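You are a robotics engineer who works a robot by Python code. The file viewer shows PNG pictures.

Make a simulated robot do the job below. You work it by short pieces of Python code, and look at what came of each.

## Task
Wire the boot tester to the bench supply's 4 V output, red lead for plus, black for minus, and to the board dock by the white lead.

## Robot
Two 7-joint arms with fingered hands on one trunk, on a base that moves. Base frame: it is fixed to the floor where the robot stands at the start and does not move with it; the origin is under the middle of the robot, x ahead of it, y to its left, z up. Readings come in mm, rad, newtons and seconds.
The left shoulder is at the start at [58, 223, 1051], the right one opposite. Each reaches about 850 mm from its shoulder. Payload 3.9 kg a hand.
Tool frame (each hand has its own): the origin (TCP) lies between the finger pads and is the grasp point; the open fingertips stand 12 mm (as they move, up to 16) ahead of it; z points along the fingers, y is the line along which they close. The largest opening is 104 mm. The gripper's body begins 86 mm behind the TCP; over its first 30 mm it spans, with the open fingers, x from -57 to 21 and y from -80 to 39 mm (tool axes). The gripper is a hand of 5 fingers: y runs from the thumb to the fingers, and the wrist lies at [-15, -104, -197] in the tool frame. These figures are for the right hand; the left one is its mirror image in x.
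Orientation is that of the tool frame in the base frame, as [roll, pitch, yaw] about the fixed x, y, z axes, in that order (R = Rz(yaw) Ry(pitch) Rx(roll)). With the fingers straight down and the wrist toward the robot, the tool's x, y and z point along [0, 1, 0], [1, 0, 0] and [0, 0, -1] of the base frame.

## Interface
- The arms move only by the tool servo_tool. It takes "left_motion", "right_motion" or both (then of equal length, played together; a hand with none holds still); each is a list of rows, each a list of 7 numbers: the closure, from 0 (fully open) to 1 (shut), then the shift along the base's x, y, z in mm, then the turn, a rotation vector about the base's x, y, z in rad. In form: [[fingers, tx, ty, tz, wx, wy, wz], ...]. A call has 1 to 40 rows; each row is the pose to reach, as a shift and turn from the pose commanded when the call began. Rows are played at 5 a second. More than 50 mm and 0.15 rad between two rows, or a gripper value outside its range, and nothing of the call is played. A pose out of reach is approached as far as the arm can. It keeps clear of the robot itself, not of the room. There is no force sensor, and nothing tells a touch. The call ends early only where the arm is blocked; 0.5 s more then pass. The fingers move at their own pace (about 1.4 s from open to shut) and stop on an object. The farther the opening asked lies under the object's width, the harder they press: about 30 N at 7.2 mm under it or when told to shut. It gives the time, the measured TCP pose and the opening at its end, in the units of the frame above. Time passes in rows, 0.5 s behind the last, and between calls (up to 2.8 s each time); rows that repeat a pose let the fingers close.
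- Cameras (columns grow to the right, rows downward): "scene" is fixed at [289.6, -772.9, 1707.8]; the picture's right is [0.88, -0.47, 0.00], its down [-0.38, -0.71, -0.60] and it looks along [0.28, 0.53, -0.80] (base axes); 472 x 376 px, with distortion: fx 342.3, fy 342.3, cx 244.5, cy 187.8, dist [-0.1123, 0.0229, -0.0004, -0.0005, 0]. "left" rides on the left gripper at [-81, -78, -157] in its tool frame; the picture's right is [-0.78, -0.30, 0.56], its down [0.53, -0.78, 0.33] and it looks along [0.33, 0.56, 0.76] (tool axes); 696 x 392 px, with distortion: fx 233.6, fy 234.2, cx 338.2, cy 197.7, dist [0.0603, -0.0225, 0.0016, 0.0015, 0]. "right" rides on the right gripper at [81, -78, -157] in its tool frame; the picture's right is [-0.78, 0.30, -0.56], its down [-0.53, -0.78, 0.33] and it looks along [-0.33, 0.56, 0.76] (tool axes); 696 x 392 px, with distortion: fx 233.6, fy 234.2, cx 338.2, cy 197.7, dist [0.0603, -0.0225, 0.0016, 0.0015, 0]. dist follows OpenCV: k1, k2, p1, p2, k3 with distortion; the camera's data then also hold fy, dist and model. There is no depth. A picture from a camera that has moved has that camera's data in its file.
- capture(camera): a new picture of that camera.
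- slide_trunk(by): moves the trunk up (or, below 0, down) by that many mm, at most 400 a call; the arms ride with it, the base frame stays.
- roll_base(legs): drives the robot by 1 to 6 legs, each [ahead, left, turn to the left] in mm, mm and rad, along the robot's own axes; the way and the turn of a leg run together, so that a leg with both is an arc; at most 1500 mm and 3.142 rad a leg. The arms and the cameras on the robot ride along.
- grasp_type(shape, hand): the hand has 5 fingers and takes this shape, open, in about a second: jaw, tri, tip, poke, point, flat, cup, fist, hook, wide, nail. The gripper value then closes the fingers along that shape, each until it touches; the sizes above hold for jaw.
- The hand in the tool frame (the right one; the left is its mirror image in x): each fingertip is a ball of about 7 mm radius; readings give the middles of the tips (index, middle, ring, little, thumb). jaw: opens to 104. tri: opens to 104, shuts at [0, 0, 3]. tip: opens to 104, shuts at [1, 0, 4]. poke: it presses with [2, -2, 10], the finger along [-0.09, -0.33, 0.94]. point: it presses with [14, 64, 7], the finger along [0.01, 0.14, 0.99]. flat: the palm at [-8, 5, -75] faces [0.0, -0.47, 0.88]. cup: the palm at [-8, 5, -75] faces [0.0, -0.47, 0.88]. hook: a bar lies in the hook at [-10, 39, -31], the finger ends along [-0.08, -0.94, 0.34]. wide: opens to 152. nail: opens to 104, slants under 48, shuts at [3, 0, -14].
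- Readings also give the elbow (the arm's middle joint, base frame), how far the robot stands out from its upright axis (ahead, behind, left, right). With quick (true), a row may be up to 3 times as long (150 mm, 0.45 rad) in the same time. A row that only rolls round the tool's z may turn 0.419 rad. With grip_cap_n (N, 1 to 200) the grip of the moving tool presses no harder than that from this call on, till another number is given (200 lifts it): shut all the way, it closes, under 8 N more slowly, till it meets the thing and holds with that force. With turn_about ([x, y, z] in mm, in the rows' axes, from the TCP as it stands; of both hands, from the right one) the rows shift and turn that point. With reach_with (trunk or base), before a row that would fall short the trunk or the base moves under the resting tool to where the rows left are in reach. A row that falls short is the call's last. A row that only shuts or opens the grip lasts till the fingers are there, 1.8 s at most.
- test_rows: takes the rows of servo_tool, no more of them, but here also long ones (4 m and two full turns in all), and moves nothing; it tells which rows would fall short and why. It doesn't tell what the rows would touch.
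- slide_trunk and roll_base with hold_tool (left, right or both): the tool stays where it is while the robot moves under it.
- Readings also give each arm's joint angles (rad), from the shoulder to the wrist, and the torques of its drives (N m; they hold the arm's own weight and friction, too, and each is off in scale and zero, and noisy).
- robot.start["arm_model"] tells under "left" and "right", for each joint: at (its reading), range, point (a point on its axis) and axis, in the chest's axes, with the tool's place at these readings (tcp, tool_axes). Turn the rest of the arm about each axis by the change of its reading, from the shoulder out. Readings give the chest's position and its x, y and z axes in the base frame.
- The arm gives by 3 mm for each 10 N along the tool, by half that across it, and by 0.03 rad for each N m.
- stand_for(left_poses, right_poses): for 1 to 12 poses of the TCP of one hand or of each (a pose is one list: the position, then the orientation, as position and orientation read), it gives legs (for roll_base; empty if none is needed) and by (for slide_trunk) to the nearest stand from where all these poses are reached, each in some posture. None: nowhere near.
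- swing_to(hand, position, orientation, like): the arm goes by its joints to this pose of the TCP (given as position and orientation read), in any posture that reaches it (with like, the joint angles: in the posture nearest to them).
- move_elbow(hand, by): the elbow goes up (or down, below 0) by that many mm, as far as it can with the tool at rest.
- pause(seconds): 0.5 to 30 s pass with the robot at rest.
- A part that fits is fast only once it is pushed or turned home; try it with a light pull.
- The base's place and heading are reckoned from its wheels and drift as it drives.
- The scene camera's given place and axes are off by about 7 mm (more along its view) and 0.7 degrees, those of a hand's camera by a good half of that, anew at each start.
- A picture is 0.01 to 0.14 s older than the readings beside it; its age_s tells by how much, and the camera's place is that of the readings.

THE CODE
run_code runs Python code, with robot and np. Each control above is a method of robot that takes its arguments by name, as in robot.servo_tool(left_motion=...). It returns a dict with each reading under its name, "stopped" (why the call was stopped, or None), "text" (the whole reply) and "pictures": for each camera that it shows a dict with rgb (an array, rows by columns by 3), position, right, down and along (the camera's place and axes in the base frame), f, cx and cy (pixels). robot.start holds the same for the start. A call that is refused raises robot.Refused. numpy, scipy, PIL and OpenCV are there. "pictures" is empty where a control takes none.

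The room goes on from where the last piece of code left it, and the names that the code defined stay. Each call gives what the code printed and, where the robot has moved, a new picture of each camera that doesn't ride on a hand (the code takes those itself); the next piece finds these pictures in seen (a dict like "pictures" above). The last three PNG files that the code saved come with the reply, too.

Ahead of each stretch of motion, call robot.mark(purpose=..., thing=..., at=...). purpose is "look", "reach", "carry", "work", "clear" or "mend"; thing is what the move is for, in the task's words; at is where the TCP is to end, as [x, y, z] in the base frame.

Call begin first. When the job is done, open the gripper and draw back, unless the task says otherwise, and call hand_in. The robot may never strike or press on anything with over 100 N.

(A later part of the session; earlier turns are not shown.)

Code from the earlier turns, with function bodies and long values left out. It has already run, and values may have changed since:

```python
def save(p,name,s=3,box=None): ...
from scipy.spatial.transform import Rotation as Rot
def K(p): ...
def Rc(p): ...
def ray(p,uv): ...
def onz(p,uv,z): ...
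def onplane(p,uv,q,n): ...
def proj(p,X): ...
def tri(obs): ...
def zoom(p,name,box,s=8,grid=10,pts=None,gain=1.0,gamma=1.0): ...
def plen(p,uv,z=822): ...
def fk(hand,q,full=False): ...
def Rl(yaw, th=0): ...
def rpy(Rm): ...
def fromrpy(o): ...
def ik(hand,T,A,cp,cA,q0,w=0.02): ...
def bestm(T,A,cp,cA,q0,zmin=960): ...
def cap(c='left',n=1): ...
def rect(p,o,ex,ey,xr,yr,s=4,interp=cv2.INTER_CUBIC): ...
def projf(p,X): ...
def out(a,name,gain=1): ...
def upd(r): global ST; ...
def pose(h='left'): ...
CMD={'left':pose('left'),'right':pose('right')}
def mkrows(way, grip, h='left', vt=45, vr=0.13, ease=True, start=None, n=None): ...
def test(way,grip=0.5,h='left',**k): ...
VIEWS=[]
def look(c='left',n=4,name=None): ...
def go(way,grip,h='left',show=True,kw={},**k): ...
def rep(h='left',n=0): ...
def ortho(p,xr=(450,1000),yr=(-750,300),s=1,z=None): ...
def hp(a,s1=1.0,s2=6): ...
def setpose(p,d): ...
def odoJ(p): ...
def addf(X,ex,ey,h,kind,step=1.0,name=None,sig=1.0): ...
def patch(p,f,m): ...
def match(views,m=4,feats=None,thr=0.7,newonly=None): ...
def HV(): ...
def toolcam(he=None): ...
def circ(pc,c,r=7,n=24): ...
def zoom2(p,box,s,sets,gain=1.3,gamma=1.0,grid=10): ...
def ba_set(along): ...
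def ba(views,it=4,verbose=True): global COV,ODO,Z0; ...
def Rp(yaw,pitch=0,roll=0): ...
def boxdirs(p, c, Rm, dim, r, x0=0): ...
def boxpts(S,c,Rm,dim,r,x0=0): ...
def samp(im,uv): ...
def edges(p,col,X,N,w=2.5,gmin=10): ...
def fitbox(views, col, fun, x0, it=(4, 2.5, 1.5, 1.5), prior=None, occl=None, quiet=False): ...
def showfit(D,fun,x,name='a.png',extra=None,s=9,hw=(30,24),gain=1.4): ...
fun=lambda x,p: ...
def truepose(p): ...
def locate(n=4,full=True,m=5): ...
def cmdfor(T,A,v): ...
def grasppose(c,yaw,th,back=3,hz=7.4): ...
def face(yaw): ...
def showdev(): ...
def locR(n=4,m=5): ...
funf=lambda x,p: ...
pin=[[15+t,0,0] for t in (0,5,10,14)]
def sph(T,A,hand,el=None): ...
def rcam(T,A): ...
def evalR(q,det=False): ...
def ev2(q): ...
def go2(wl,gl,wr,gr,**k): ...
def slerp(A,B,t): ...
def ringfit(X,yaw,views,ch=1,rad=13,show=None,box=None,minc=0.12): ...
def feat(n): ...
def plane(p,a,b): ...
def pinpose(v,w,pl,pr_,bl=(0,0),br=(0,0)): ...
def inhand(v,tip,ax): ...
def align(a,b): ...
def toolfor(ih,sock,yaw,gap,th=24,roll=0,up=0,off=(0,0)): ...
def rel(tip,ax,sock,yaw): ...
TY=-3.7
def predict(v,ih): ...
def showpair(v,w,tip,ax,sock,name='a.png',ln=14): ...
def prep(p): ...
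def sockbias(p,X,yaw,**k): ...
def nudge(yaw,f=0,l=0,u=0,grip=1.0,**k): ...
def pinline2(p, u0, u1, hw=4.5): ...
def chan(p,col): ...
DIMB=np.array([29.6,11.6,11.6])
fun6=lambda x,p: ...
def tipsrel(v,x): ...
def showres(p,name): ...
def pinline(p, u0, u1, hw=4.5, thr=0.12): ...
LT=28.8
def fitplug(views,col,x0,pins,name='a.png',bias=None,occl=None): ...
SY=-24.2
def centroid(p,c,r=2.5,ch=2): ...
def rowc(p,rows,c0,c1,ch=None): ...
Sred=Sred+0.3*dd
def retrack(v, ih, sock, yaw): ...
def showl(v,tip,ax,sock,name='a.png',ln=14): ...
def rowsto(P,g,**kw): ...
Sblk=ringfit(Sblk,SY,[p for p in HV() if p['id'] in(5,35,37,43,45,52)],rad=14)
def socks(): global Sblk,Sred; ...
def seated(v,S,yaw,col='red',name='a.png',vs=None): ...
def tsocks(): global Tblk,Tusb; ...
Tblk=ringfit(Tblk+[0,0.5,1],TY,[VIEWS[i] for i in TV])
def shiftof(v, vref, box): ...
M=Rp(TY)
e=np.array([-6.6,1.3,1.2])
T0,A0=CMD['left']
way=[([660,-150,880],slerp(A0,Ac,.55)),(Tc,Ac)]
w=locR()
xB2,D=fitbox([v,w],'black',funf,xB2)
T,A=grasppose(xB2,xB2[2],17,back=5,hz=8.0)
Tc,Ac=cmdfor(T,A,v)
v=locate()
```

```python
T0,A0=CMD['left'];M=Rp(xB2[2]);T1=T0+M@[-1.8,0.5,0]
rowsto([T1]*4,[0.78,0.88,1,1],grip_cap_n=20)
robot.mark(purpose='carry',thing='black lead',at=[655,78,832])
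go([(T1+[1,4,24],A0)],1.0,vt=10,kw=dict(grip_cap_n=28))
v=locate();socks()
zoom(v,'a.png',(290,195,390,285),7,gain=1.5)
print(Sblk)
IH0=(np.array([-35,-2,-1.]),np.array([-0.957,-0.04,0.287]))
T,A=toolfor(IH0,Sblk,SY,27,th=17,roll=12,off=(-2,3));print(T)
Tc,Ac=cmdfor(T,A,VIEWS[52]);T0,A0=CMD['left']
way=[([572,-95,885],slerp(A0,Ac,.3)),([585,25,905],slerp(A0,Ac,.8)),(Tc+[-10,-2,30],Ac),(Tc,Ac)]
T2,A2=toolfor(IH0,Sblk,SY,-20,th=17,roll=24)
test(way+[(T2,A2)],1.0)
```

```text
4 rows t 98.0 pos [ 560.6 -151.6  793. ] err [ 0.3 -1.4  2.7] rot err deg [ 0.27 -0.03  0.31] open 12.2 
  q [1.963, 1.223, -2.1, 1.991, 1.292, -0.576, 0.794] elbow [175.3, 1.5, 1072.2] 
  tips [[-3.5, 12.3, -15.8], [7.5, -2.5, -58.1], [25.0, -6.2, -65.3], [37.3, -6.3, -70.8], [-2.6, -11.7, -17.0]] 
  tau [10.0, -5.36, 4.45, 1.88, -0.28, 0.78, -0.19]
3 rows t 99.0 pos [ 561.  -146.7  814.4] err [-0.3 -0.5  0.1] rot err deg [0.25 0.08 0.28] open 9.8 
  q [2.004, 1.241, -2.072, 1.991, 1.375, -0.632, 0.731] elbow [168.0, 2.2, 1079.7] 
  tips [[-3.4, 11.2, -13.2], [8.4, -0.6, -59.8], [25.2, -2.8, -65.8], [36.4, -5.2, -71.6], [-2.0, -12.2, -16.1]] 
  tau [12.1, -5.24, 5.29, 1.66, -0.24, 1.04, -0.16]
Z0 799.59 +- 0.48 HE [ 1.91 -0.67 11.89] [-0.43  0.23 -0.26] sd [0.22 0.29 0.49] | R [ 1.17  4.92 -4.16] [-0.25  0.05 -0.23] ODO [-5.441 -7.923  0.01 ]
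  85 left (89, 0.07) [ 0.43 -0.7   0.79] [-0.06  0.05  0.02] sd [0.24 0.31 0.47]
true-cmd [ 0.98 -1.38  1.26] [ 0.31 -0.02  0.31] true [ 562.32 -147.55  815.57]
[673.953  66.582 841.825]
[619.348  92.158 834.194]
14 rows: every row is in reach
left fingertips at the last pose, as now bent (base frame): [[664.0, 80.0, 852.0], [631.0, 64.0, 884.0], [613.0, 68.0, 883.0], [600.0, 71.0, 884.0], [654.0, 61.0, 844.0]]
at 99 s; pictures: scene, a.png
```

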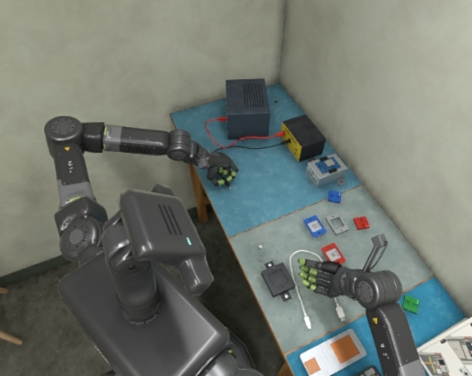

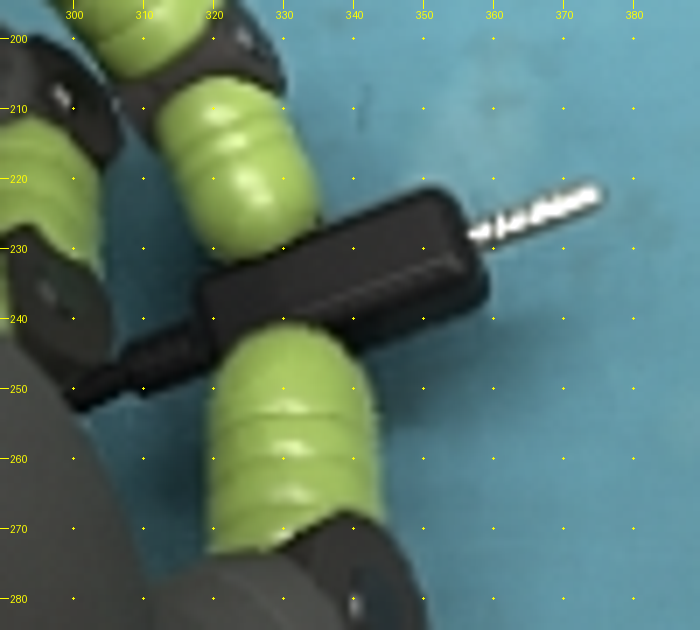

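```python
w=locR();tip,ax=predict(v,IH0);showpair(v,w,tip,ax,Sblk,'b.png');vA,wA=v,w
go(way,1.0)
v=locate();w=locR();socks()
tip,ax=predict(v,IH0);rel(tip,ax,Sblk,SY);showpair(v,w,tip,ax,Sblk);save(v,'l.png',2)
print(shiftof(v,vA,(340,218,361,244)))
```

```text
Z0 799.55 +- 0.48 HE [ 1.91 -0.64 11.91] [-0.43  0.23 -0.26] sd [0.22 0.29 0.49] | R [ 1.07  4.88 -4.19] [-0.25  0.05 -0.23] ODO [-5.45  -7.969  0.01 ]
  86 right (104, 0.08) [0.61 0.42 0.57] [-0.01 -0.02  0.01] sd [0.35 0.41 0.52]
11 rows t 101.7 pos [617.   93.6 835.1] err [-1.9 -0.6  2.8] rot err deg [-0.17 -0.13 -0.08] open 9.4 
  q [1.936, 1.136, -2.035, 1.602, 0.717, -0.93, 1.803] elbow [206.0, 0.3, 1078.2] 
  tips [[-3.6, 11.4, -14.2], [8.4, -1.9, -59.8], [25.5, -4.2, -66.0], [37.1, -5.5, -70.8], [-3.2, -12.0, -15.2]] 
  tau [14.59, -4.3, 5.78, 0.82, -0.89, 0.47, 0.0]
Z0 799.57 +- 0.48 HE [ 1.91 -0.65 11.88] [-0.43  0.23 -0.26] sd [0.22 0.28 0.48] | R [ 1.1   4.89 -4.23] [-0.25  0.05 -0.23] ODO [-5.467 -7.985  0.01 ]
  87 left (31, 0.1) [ 0.38 -0.44 -0.1 ] [-0.05 -0.07 -0.  ] sd [0.26 0.34 0.43]
true-cmd [ 0.16 -1.61  1.93] [-0.11 -0.11 -0.14] true [619.03  92.58 834.2 ]
Z0 799.56 +- 0.47 HE [ 1.91 -0.65 11.87] [-0.43  0.23 -0.26] sd [0.22 0.28 0.48] | R [ 1.15  4.96 -4.28] [-0.24  0.05 -0.24] ODO [-5.428 -7.924  0.01 ]
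  88 right (114, 0.07) [-0.35 -0.54  0.58] [-0.   -0.07  0.05] sd [0.34 0.4  0.51]
tip rel socket (ahead,left,up) [-27.48  -1.78   3.18] yaw -0.1 up 0.2
(np.float64(-0.3), np.float64(-1.6), 0.9)
at 102 s; pictures: scene, b.png, a.png, l.png
```

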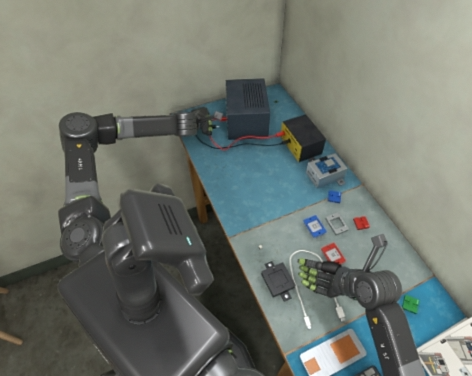

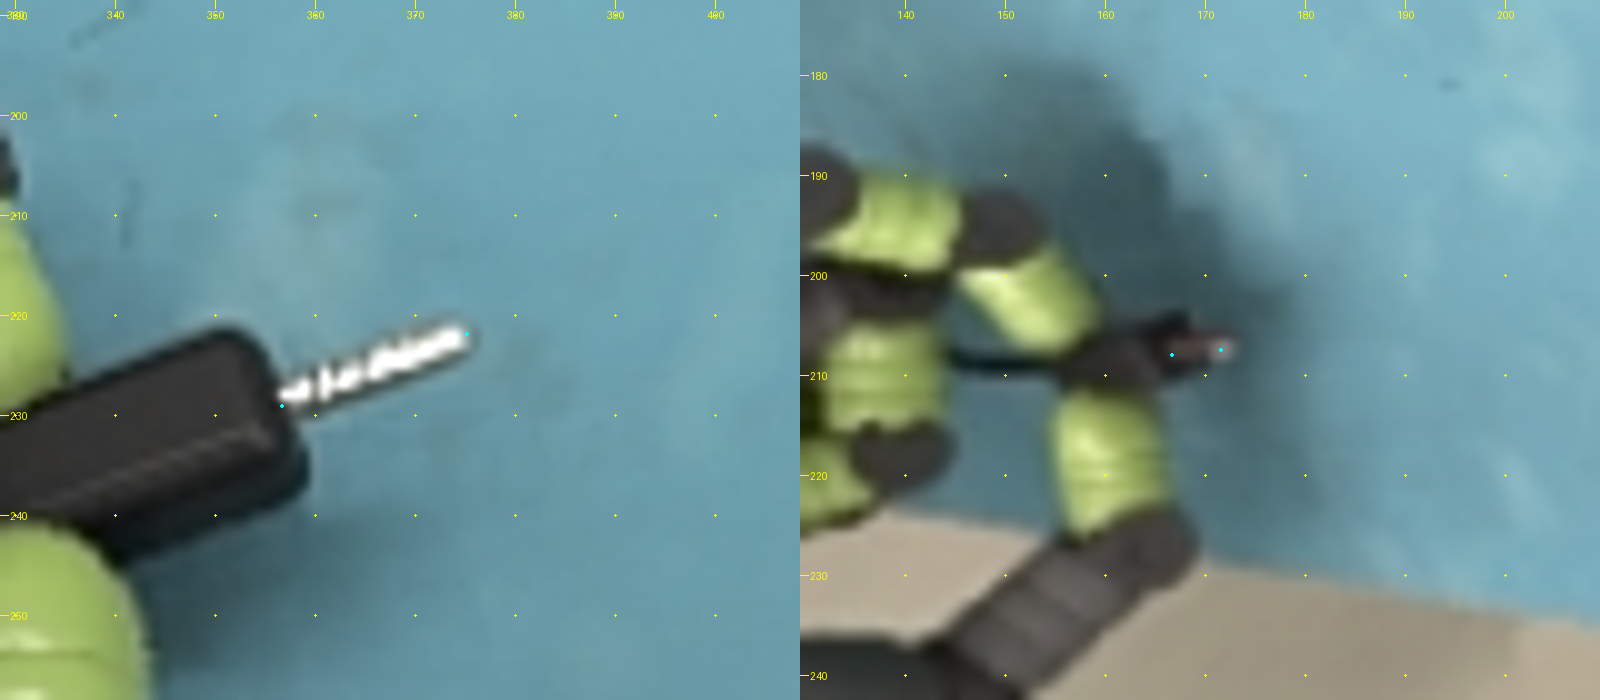

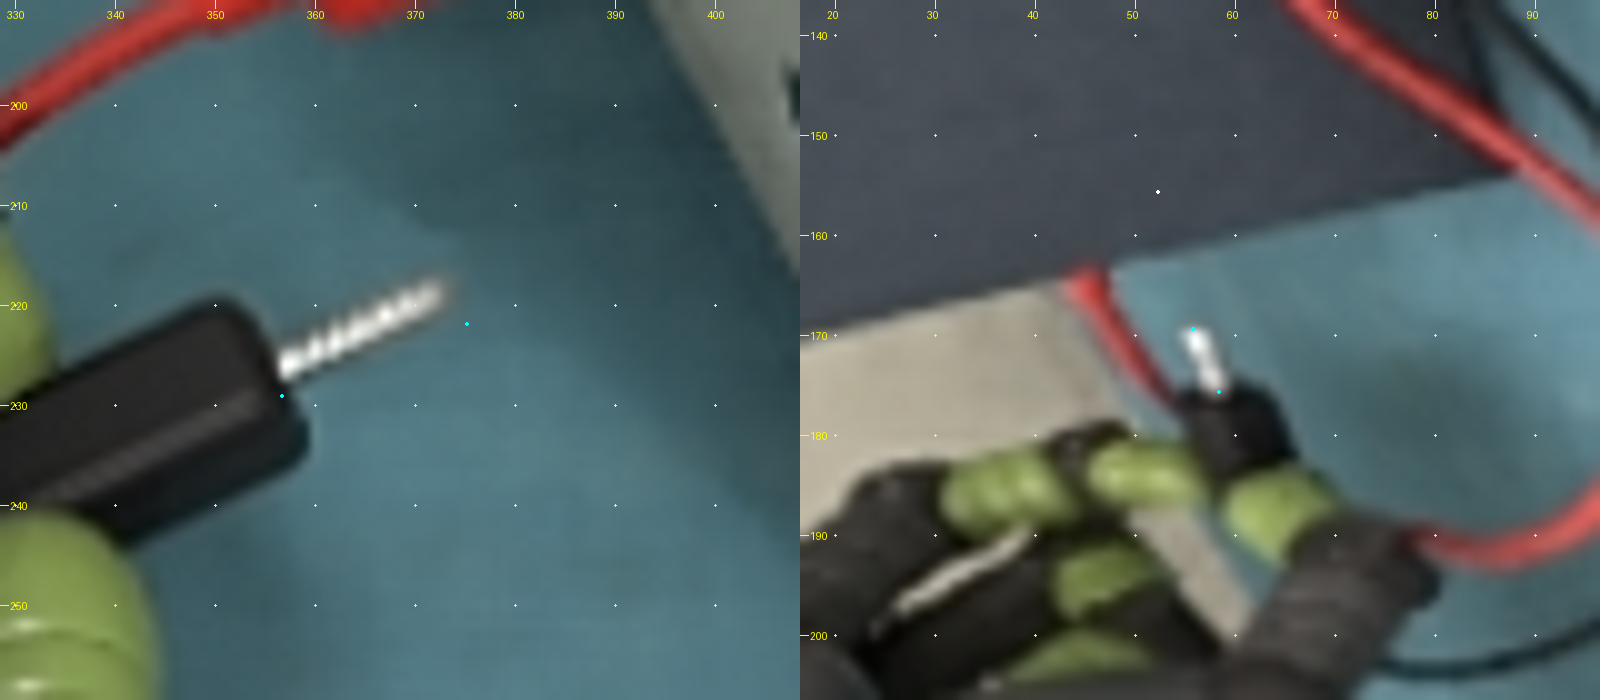

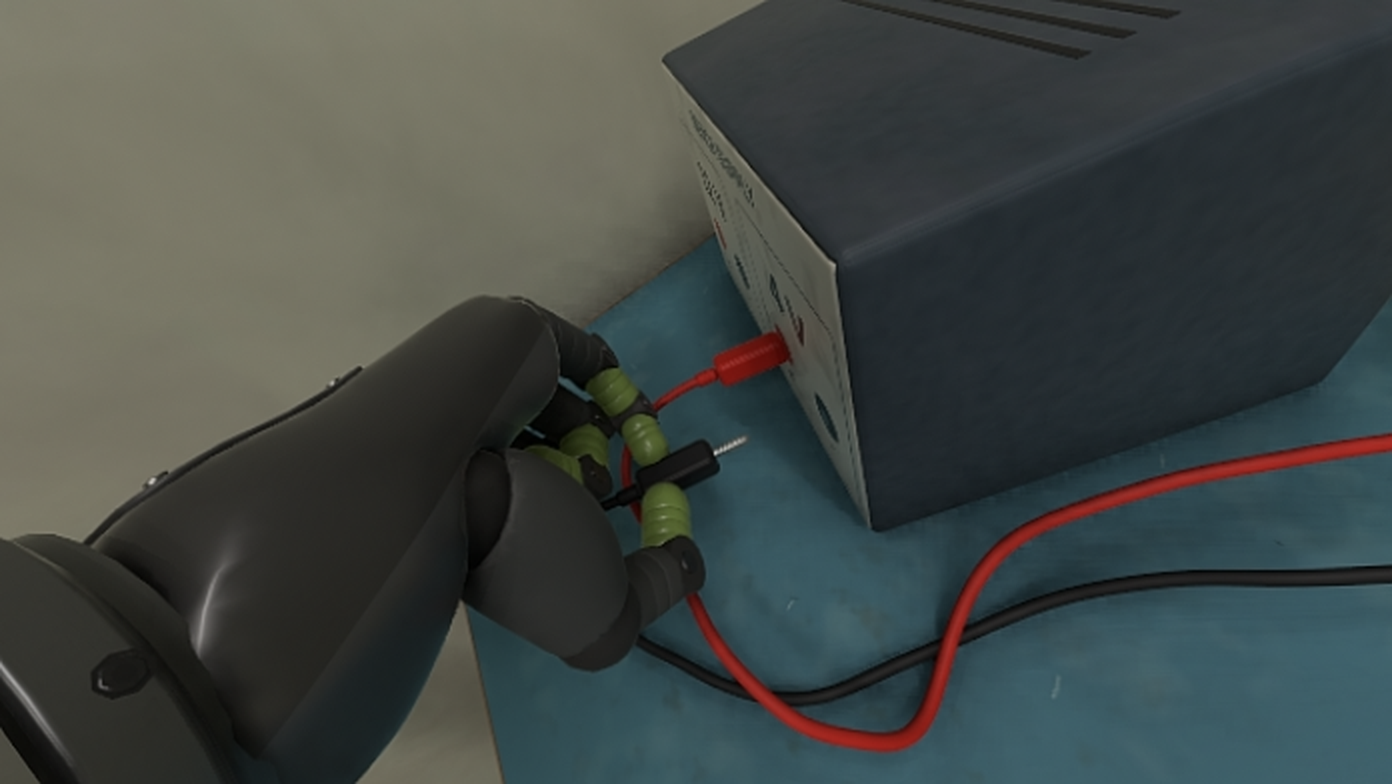

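```python
pl=pinline(v,(356.2,226.3),(374,217.7));print(pl['end'],pl['w'])
print(np.asarray(w['rgb'])[167:178,51:63,0].round())
rc=rowc(w,range(170,176),53,61,0);print(rc[:,0])
k=np.polyfit(rc[:,1],rc[:,0],1);pr2=dict(pts=rc,end=np.array([np.polyval(k,169),169]))
pr_=pinline(w,(58.3,175.8),(55.8,169),hw=3.5);print(pr_['pts'][[0,-1]],pr_['end'],pr_['w'])
print(sockbias(v,Sblk,SY))
t1,a1=pinpose(v,w,pl,pr2);rel(t1,a1,Sblk,SY)
t3,a3=pinpose(v,w,pl,pr_);rel(t3,a3,Sblk,SY)
tip2,ax2,x=fitplug([v,w],'black',np.r_[t1-LT*ax,SY+4,0,12],[pl,pr2]);rel(tip2,ax2,Sblk,SY)
print(inhand(v,t1,a1),inhand(v,tip2,ax2))
plA=pinline(vA,(356.5,228.4),(376,221.5));o,dd=ray(vA,plA['end']);X=tri([(vA,plA['end']-1.5*plA['d']),(wA,np.array([171.6,207.5]))]);print(X,inhand(vA,X[0],ax)[0])
```

```text
[374.047 218.03 ] 4.815013765825445
[[ 71.  70.  67.  64.  62.  59.  58.  60.  62.  62.  60.  57.]
 [ 70.  69.  68.  65.  64.  62.  60.  60.  62.  63.  61.  57.]
 [ 72.  69.  68.  66.  74.  80.  68.  60.  62.  62.  62.  57.]
 [ 76.  70.  67.  71. 114. 164. 124.  68.  61.  61.  61.  59.]
 [ 76.  73.  68.  66.  96. 174. 150.  82.  61.  60.  60.  59.]
 [ 74.  79.  74.  66.  72. 124. 138.  96.  60.  63.  61.  58.]
 [ 78.  74.  75.  71.  68.  87. 135. 115.  62.  63.  64.  60.]
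 [ 84.  62.  68.  74.  74.  78. 141. 147.  84.  50.  53.  60.]
 [ 88.  59.  55.  64.  55.  51. 103. 135.  86.  31.  26.  38.]
 [ 85.  69.  47.  43.  26.  18.  42.  67.  48.  13.   9.  12.]
 [ 78.  78.  58.  36.  24.  20.  23.  25.  18.  11.  13.  12.]]
[56.052 56.39  56.825 57.238 57.366 57.608]
[[ 57.885 174.028]
 [ 56.009 169.937]] [ 55.688 168.935] 3.041201531489528
[-0.248 -0.325]
tip rel socket (ahead,left,up) [-27.26   3.46   0.87] yaw 10.8 up -9.6
tip rel socket (ahead,left,up) [-27.25   3.09   1.36] yaw 3.6 up -0.2
n [42, 15] med 0.04 sd [0.19 0.24 0.3  0.94 1.19 4.73 0.37 0.48 0.46]
[622.85  89.26 843.99 -17.92   0.57   7.41  29.67  10.92  11.43] pin res 0.11
tip rel socket (ahead,left,up) [-27.26   2.84   1.93] yaw 6.3 up -0.6
(array([-34.425,   2.651,   2.293]), array([-0.873,  0.11 ,  0.475])) (array([-34.745,   2.267,   1.179]), array([-0.945,  0.067,  0.32 ]))
(array([ 564.9, -179.9,  826.4]), [[0.3, 0.3], [-0.2, -0.1]]) [-34.164  -1.951  -1.059]
at 102 s; pictures: a.png
```

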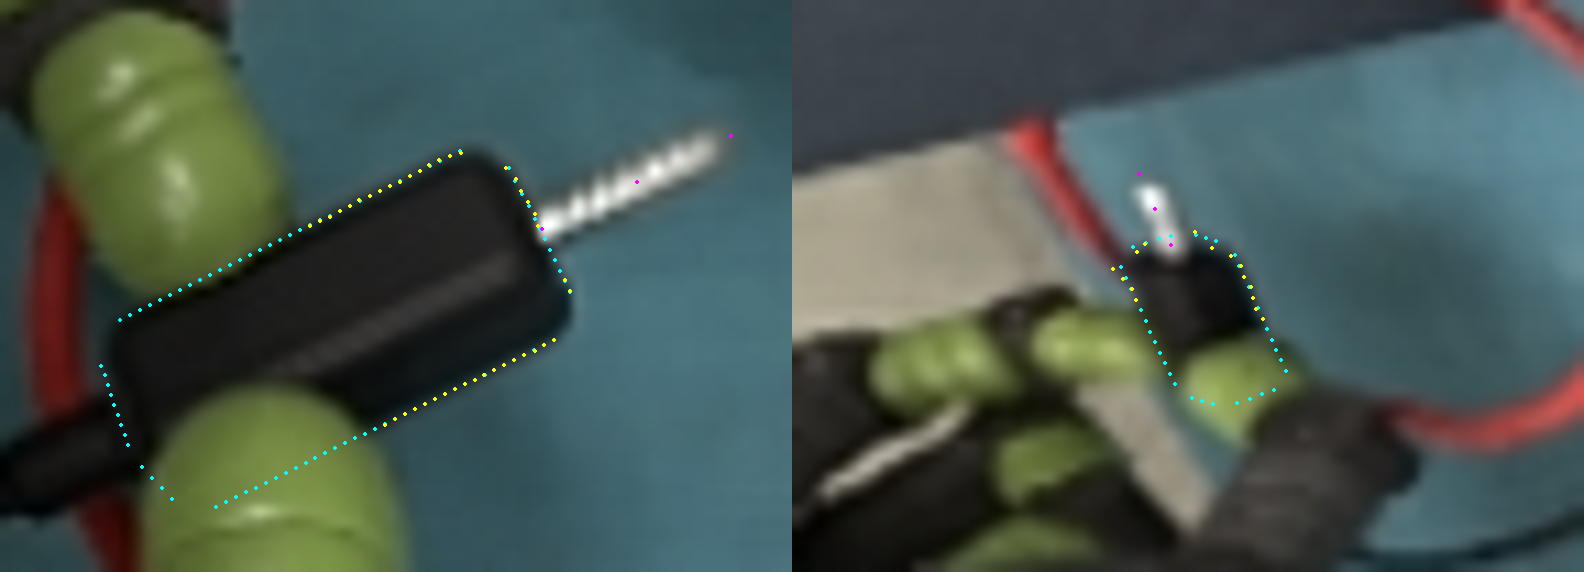

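```python
M=Rp(SY);tip=Sblk+M@[-27.25,3.05,1.45];ax=M@Rp(6.3,2.0)[:,0]
IH=inhand(v,tip,ax);print(IH);vref=v
T,A=toolfor(IH,Sblk,SY,15,th=17,roll=23);print(T)
Tc,Ac=cmdfor(T,A,v)
robot.mark(purpose='work',thing='black lead',at=(T+29*M[:,0]).round().tolist())
go([(Tc,Ac)],1.0,vt=8,vr=0.07)
v=locate();w=locR();socks()
print('shift',shiftof(v,vref,(340,216,361,244)))
tip,ax=predict(v,IH);rel(tip,ax,Sblk,SY);showpair(v,w,tip,ax,Sblk)
print(projf(w,[Sred-t*M[:,0] for t in (32,36,40)]),projf(w,[tip-t*ax for t in (0,7,14)]))
print(np.asarray(w['rgb'])[160:174,41:62,0].round())
```

```text
(array([-34.608,   2.371,   1.672]), array([-0.937,  0.062,  0.343]))
[631.562  89.799 832.139]
4 rows t 103.0 pos [630.   89.7 832.5] err [-1.4 -1.7  2.3] rot err deg [0.05 0.05 0.05] open 8.7 
  q [1.869, 1.152, -2.053, 1.66, 0.356, -0.862, 1.981] elbow [199.1, -4.3, 1067.4] 
  tips [[-3.6, 11.4, -14.2], [8.4, -1.9, -59.8], [25.5, -4.2, -66.0], [37.1, -5.5, -70.8], [-1.8, -12.0, -15.5]] 
  tau [13.47, -3.32, 5.66, 1.07, -0.99, 0.43, -0.18]
Z0 799.61 +- 0.46 HE [ 1.93 -0.68 11.79] [-0.43  0.23 -0.27] sd [0.22 0.28 0.46] | R [ 1.21  5.01 -4.38] [-0.24  0.05 -0.24] ODO [-5.431 -7.839  0.01 ]
  89 left (21, 0.15) [ 0.73 -0.67 -0.12] [ 0.02 -0.    0.01] sd [0.26 0.38 0.39]
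true-cmd [ 0.66 -1.79  2.68] [0.15 0.03 0.12] true [632.06  89.61 832.88]
Z0 799.61 +- 0.46 HE [ 1.92 -0.69 11.79] [-0.43  0.23 -0.27] sd [0.22 0.28 0.46] | R [ 1.25  5.05 -4.43] [-0.24  0.05 -0.24] ODO [-5.409 -7.814  0.01 ]
  90 right (119, 0.07) [-0.3  -0.59  0.42] [-0.01 -0.06  0.04] sd [0.34 0.39 0.5 ]
shift (np.float64(0.2), np.float64(1.4), 0.9)
tip rel socket (ahead,left,up) [-14.37   0.15   0.51] yaw 0.3 up -0.2
[[ 43.904 163.288]
 [ 44.647 165.08 ]
 [ 45.384 166.858]] [[ 54.342 162.814]
 [ 55.624 166.077]
 [ 56.89  169.291]]
[[ 42.  43.  42.  42.  40.  41.  41.  42.  42.  42.  41.  40.  38.  38.  39.  40.  38.  36.  36.  40.  42.]
 [ 42.  41.  41.  41.  42.  41.  42.  42.  41.  41.  39.  36.  35.  36.  40.  44.  46.  45.  46.  50.  52.]
 [ 42.  41.  42.  43.  45.  44.  42.  40.  38.  40.  41.  42.  44.  48.  52.  55.  59.  59.  58.  56.  54.]
 [ 42.  44.  46.  52.  55.  54.  48.  50.  46.  50.  54.  58.  66.  68.  64.  61.  58.  58.  55.  54.  53.]
 [ 46.  51.  64.  80.  84.  77.  64.  80.  71.  68.  65.  64.  64.  66.  74.  88.  74.  58.  57.  53.  52.]
 [ 68.  83. 105. 126. 124.  98.  67.  85.  71.  66.  64.  63.  62.  66. 110. 175. 132.  66.  59.  55.  52.]
 [104. 106. 113. 132. 134. 111.  76.  84.  71.  67.  67.  65.  64.  61.  72. 142. 121.  62.  62.  58.  53.]
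 [108. 104. 102. 108. 112.  98.  74.  77.  74.  69.  69.  68.  65.  63.  70. 121. 106.  62.  58.  62.  56.]
 [104. 103.  97.  88.  91.  92.  77.  62.  78.  71.  67.  66.  67.  67.  71. 108. 119.  85.  61.  66.  62.]
 [102. 102.  94.  84.  78.  91.  79.  62.  71.  72.  68.  68.  70.  70.  60.  65.  91.  84.  44.  28.  38.]
 [101. 102.  95.  88.  78.  81.  83.  66.  57.  68.  70.  69.  59.  36.  22.  22.  45.  45.  20.   7.  11.]
 [ 99. 100.  98.  95.  88.  80.  80.  71.  52.  50.  68.  72.  50.  24.  15.  16.  23.  23.  12.   7.   6.]
 [ 94.  94.  95.  95.  96.  89.  74.  70.  52.  35.  47.  66.  57.  30.  23.  26.  31.  31.  23.  14.  10.]
 [ 61.  61.  60.  62.  78.  92.  77.  66.  55.  34.  28.  42.  60.  36.  25.  27.  32.  34.  27.  17.  12.]]
at 103 s; pictures: scene, a.png
```

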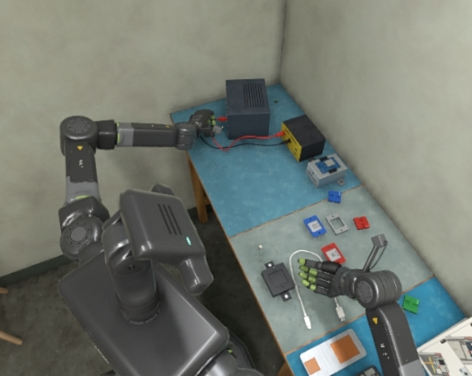

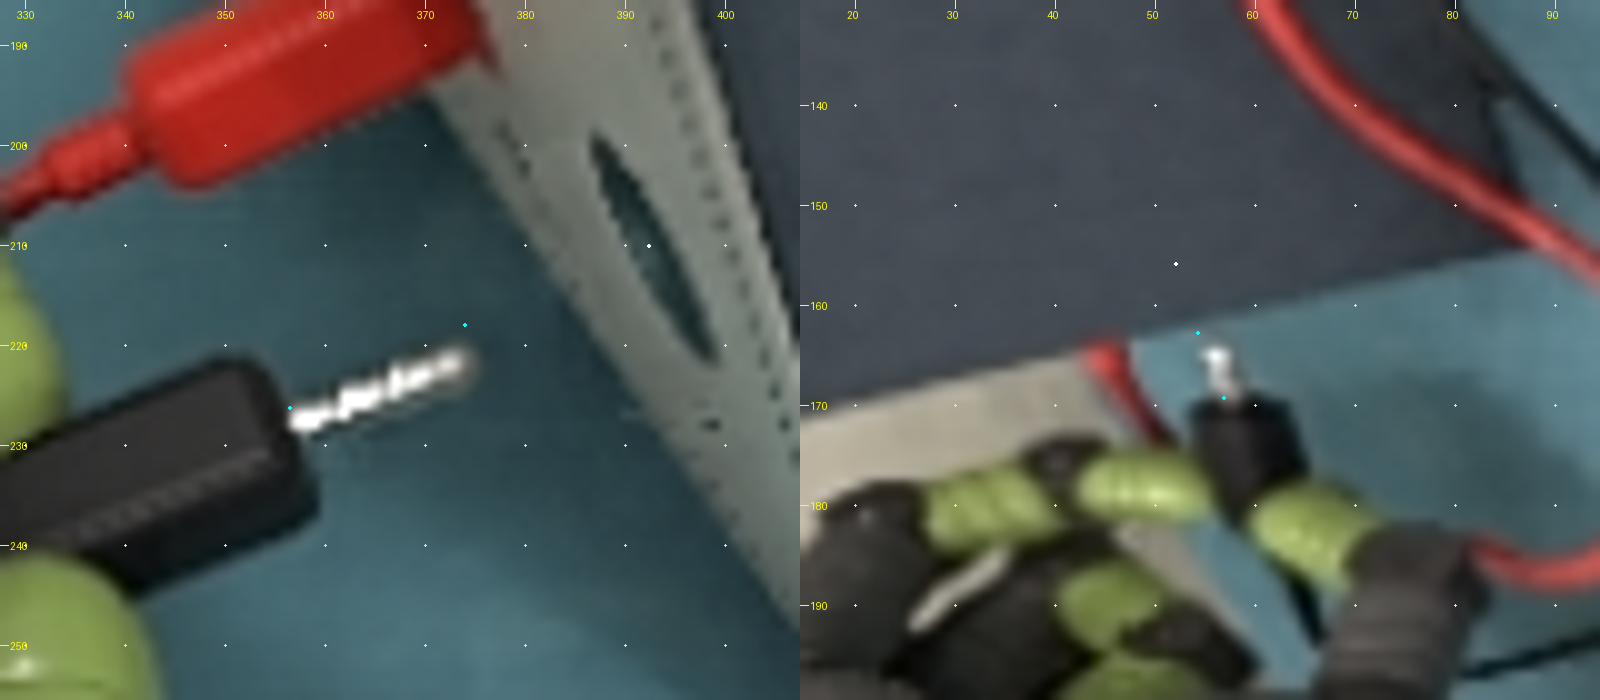

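```python
import inspect
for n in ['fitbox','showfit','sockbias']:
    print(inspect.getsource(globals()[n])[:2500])
print(DIMB,IH,IH0,Sblk,Sred,CMD['left'][0])
tip,ax=predict(v,IH)
showpair(v,w,tip,ax,Sblk,'a.png')
save(v,'b.png',2);save(w,'c.png',2)
```

```text
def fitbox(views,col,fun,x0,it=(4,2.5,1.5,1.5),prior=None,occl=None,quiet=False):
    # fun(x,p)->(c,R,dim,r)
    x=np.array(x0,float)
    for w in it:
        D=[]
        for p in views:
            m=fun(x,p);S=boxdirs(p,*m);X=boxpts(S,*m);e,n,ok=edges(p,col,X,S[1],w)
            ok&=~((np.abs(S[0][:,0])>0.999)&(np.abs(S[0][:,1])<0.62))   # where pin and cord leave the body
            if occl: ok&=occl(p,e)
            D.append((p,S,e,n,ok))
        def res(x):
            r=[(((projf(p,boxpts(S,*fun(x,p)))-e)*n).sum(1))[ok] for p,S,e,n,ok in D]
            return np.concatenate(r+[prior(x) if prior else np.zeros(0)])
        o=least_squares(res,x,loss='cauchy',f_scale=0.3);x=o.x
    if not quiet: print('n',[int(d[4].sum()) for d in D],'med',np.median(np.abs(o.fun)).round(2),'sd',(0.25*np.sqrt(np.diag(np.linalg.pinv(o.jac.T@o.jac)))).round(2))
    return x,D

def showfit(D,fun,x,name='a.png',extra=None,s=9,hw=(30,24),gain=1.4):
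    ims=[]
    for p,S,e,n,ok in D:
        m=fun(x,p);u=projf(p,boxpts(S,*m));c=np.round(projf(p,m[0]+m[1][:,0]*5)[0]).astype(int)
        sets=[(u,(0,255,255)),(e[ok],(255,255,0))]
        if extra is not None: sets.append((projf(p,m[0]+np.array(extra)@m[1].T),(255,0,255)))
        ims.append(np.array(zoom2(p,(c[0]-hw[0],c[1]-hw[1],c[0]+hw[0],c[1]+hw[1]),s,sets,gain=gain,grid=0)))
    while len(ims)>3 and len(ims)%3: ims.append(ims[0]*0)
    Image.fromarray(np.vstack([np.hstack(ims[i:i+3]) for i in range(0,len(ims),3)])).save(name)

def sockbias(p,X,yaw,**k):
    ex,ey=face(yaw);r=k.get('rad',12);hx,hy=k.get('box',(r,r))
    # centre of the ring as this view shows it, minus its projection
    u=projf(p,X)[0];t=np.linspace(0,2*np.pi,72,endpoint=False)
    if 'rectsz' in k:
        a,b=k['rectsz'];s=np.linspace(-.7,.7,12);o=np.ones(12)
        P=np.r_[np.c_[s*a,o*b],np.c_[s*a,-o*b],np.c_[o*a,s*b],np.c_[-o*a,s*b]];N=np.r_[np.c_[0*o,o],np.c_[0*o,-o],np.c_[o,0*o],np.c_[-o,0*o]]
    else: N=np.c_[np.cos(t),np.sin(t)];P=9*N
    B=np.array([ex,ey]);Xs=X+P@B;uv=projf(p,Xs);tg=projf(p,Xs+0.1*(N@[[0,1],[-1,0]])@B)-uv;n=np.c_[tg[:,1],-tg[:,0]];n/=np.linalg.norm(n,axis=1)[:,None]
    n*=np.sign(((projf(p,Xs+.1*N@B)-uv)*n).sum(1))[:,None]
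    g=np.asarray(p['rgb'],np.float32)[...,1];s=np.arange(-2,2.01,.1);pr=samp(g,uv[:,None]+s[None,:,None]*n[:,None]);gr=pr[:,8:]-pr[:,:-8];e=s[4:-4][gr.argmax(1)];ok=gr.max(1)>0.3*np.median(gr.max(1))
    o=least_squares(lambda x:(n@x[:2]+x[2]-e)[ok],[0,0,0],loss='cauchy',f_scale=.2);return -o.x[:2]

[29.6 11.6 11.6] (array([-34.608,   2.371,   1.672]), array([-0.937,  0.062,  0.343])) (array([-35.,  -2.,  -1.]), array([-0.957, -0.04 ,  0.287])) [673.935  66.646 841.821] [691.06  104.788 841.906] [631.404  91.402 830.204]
at 103 s; pictures: a.png, b.png, c.png
```

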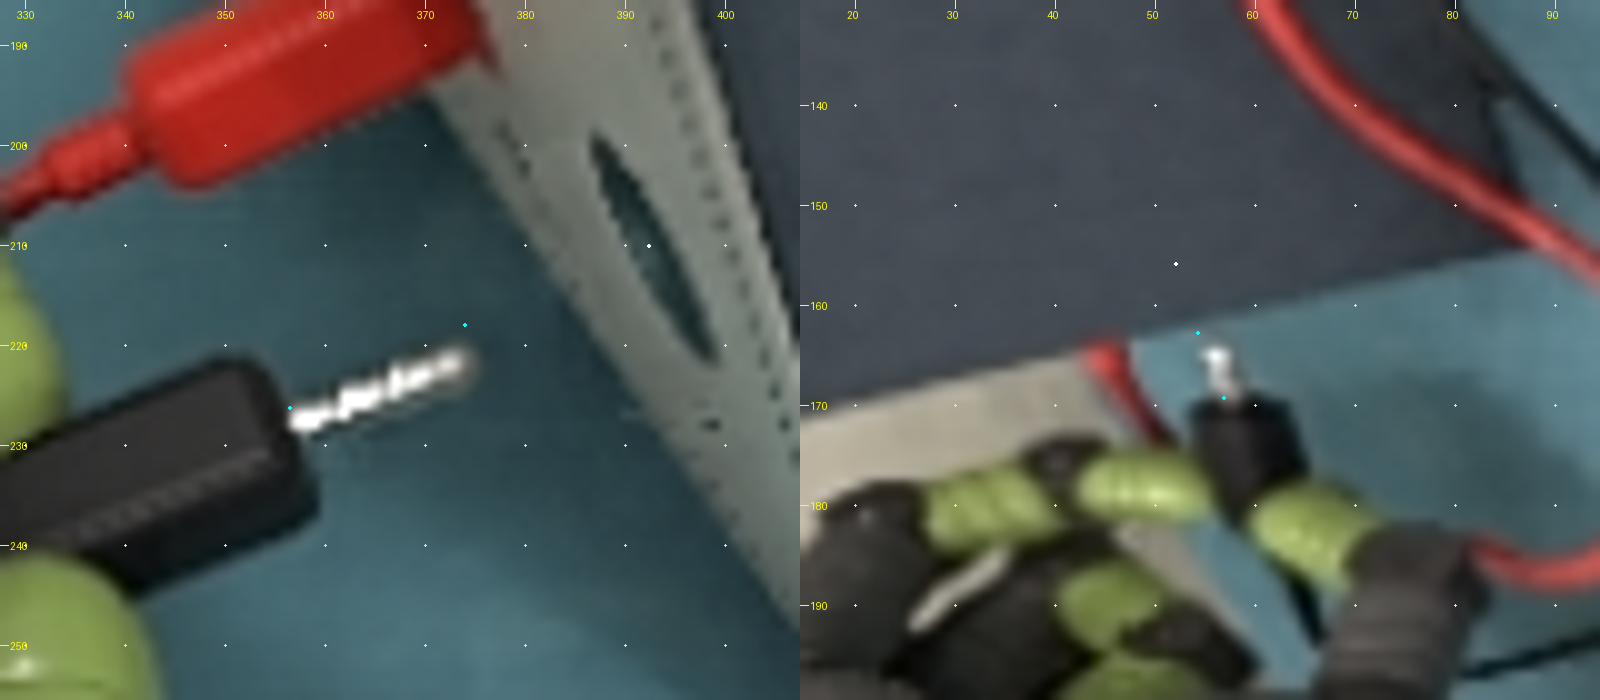

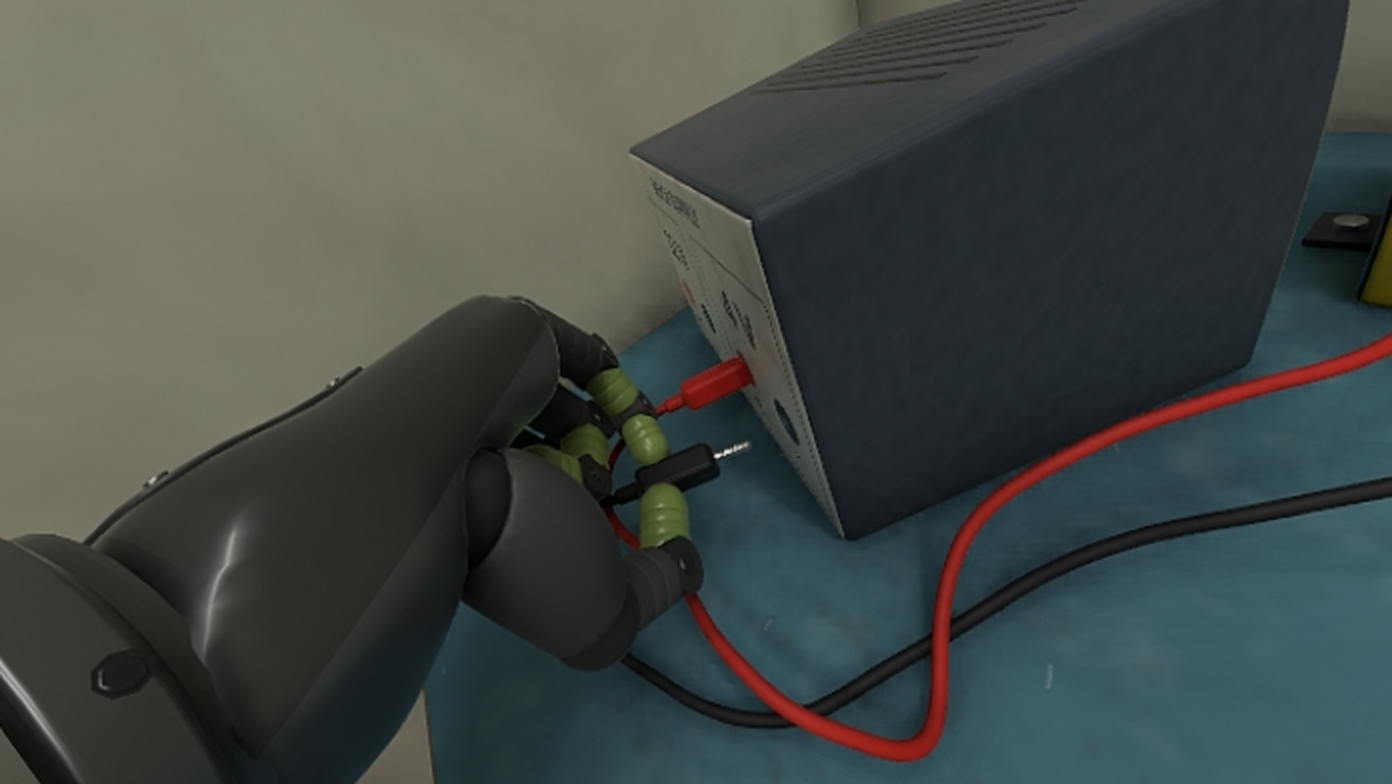

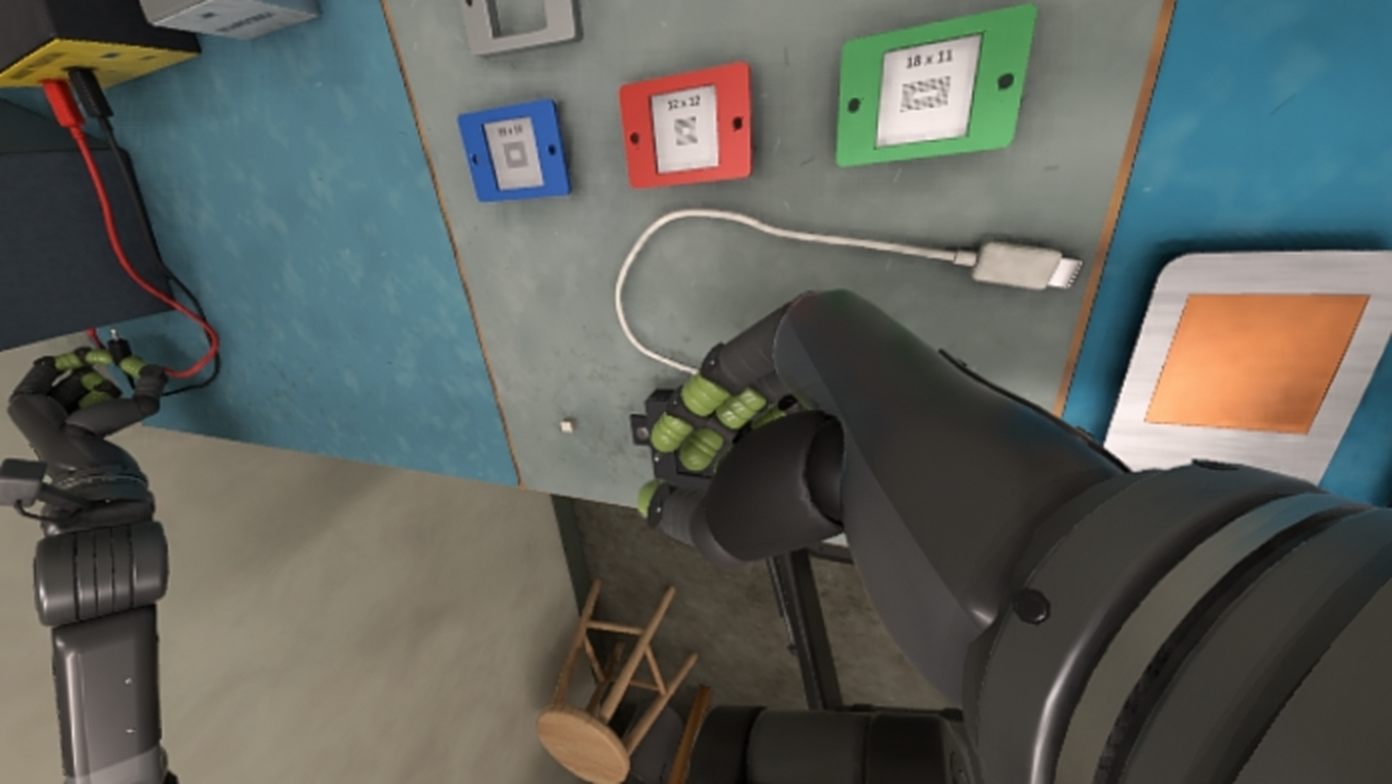

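```python
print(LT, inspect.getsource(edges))
pl=pinline(v,(356.5,227.8),(375.3,221.4));print(pl['end'],pl['pts'][0],pl['w'])
pr_=dict(pts=np.array([(57.0,169),(56.7,168),(56.4,167),(56.4,166),(56.1,165)]),end=np.array([55.7,163.9]))
tip,ax=pinpose(v,w,pl,pr_);rel(tip,ax,Sblk,SY);print(tri([(v,pl['end']),(w,pr_['end'])]))
print(inhand(v,tip,ax))
yaw0=np.degrees(np.arctan2(ax[1],ax[0]));pit0=-np.degrees(np.arcsin(ax[2]))
t2,a2,x=fitplug([v,w],'black',np.r_[tip-LT*ax,yaw0,pit0,23],[pl,pr_]);rel(t2,a2,Sblk,SY);print(inhand(v,t2,a2))
t3,a3,x3=fitplug([v],'black',np.r_[tip-LT*ax,yaw0,pit0,23],[pl],name='b.png');rel(t3,a3,Sblk,SY);print(inhand(v,t3,a3))
print(sockbias(v,Sblk,SY))
```

```text
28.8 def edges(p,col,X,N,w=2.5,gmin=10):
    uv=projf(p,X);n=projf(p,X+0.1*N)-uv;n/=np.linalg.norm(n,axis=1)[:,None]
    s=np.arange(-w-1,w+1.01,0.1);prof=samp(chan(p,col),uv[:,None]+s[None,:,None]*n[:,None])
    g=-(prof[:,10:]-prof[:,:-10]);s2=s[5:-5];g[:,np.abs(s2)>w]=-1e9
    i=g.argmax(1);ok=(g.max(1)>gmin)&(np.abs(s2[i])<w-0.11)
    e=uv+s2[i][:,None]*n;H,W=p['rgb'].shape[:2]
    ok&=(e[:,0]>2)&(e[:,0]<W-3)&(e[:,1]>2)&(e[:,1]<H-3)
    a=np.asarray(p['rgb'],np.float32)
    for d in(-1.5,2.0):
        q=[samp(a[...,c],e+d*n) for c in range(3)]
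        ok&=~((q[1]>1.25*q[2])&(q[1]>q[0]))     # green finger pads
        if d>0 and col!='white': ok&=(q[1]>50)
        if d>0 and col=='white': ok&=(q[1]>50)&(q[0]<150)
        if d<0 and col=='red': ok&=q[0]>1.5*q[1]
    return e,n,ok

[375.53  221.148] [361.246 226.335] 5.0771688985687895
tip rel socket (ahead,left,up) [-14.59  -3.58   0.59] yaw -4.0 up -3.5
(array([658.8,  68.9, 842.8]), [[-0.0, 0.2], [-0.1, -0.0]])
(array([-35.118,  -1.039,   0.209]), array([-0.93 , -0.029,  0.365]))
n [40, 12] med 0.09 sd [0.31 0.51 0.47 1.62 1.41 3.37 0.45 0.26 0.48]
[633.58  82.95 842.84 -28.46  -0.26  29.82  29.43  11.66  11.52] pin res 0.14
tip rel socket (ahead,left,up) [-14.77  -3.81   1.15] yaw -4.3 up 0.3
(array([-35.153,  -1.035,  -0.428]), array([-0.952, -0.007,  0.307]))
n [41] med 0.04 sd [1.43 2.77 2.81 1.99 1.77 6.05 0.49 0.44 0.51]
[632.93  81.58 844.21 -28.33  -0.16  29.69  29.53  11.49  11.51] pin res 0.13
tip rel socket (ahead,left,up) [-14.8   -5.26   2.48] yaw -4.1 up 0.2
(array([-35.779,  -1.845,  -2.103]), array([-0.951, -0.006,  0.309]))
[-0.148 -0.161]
at 103 s; pictures: a.png, b.png
```

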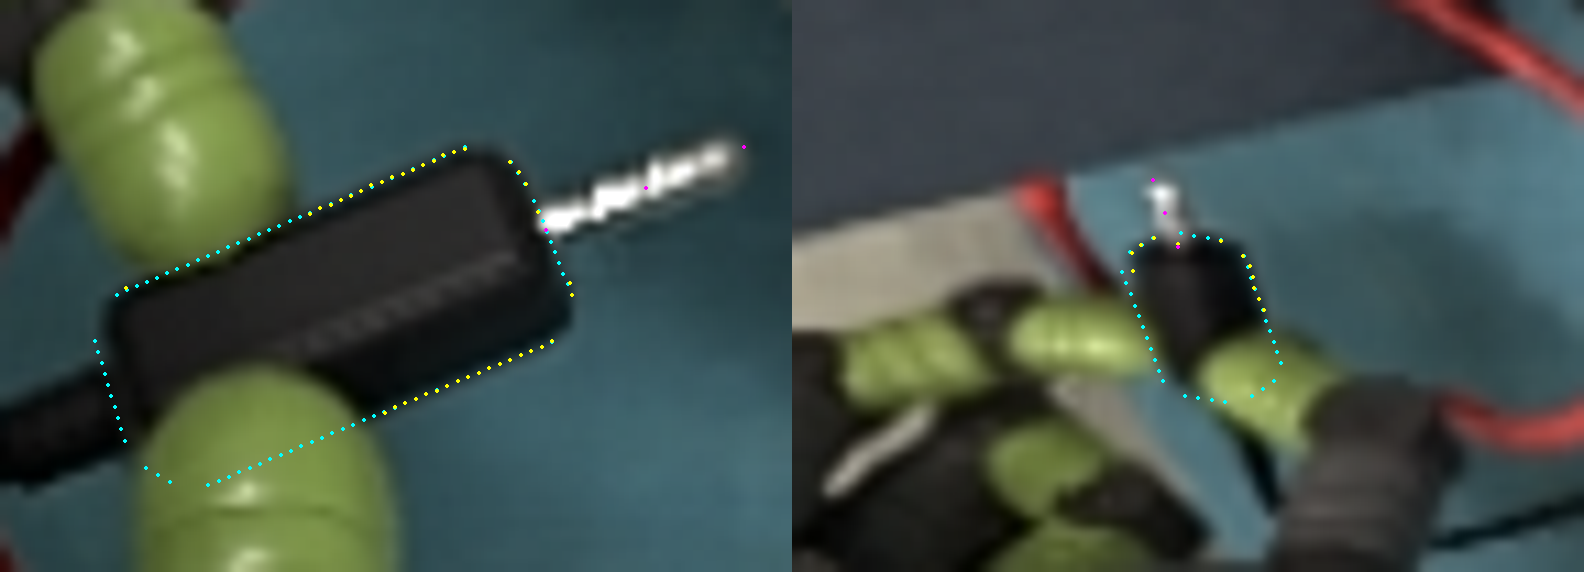

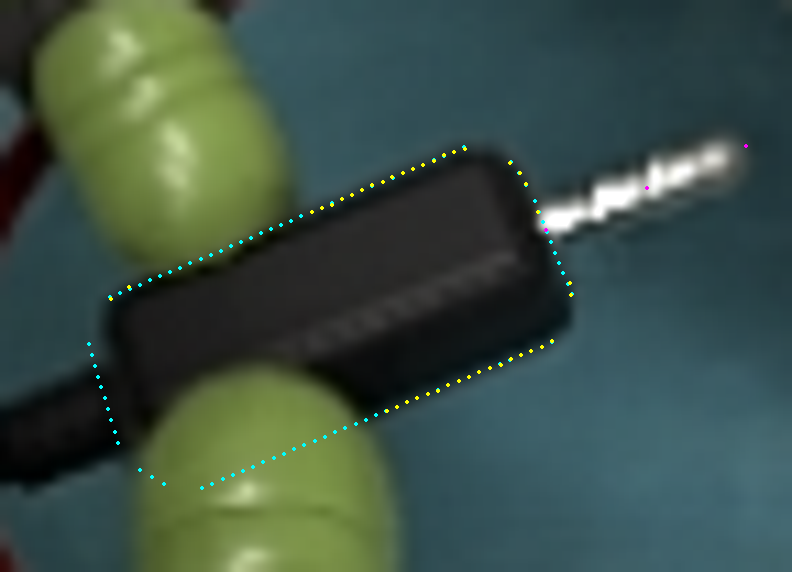

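```python
a_=np.array([-0.95,-0.01,0.312]);IH=(np.array([-35.14,-1.04,-0.2]),a_/np.linalg.norm(a_))
Tt,At=truepose(v)
tip,ax=predict(v,IH)
d=Rp(SY)[:,0];A=align(ax,d)@At
T=Sblk-6.5*d-A@IH[0]
Tc,Ac=cmdfor(T,A,v);print((Tc-CMD['left'][0]).round(2),np.degrees(Rot.from_matrix(Ac@CMD['left'][1].T).as_rotvec()).round(2))
robot.mark(purpose='work',thing='black lead',at=[float(t) for t in Tc+20*d])
vref=v
go([(Tc,Ac)],1.0,n=3,kw=dict(grip_cap_n=200))
v=locate();w=locR();print(shiftof(v,vref,(335,216,378,244)))
tip,ax=predict(v,IH);rel(tip,ax,Sblk,SY)
showpair(v,w,tip,ax,Sblk,'a.png')
```

```text
[ 7.58 -2.03 -0.99] [-0.03 -0.05  4.3 ]
3 rows t 103.9 pos [637.7  87.9 830.6] err [-1.3 -1.5  1.4] rot err deg [-0.08  0.28 -0.01] open 8.4 
  q [1.852, 1.1, -2.037, 1.639, 0.379, -0.955, 2.023] elbow [217.9, -2.0, 1067.0] 
  tips [[-3.6, 11.4, -14.2], [8.2, -2.4, -58.8], [25.3, -3.3, -66.4], [37.1, -5.5, -70.8], [-2.9, -12.1, -15.1]] 
  tau [15.08, -4.39, 5.71, 0.03, -0.91, 0.16, -0.1]
Z0 799.47 +- 0.45 HE [ 1.95 -0.65 11.95] [-0.43  0.22 -0.27] sd [0.22 0.28 0.45] | R [ 1.22  4.95 -4.27] [-0.24  0.05 -0.25] ODO [-5.463 -7.822  0.01 ]
  91 left (19, 0.14) [0.39 0.74 0.49] [-0.02  0.04  0.04] sd [0.26 0.36 0.38]
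true-cmd [ 0.24 -1.28  2.26] [0.03 0.26 0.07] true [639.22  88.09 831.47]
Z0 799.47 +- 0.45 HE [ 1.94 -0.65 11.95] [-0.43  0.22 -0.27] sd [0.22 0.27 0.44] | R [ 1.26  5.   -4.3 ] [-0.23  0.05 -0.25] ODO [-5.442 -7.803  0.01 ]
  92 right (115, 0.06) [-0.35 -0.5   0.42] [-0.   -0.07  0.03] sd [0.34 0.38 0.48]
(np.float64(0.2), np.float64(-0.4), 0.96)
tip rel socket (ahead,left,up) [-7.07  0.32 -0.49] yaw -0.1 up -0.2
at 104 s; pictures: scene, a.png
```

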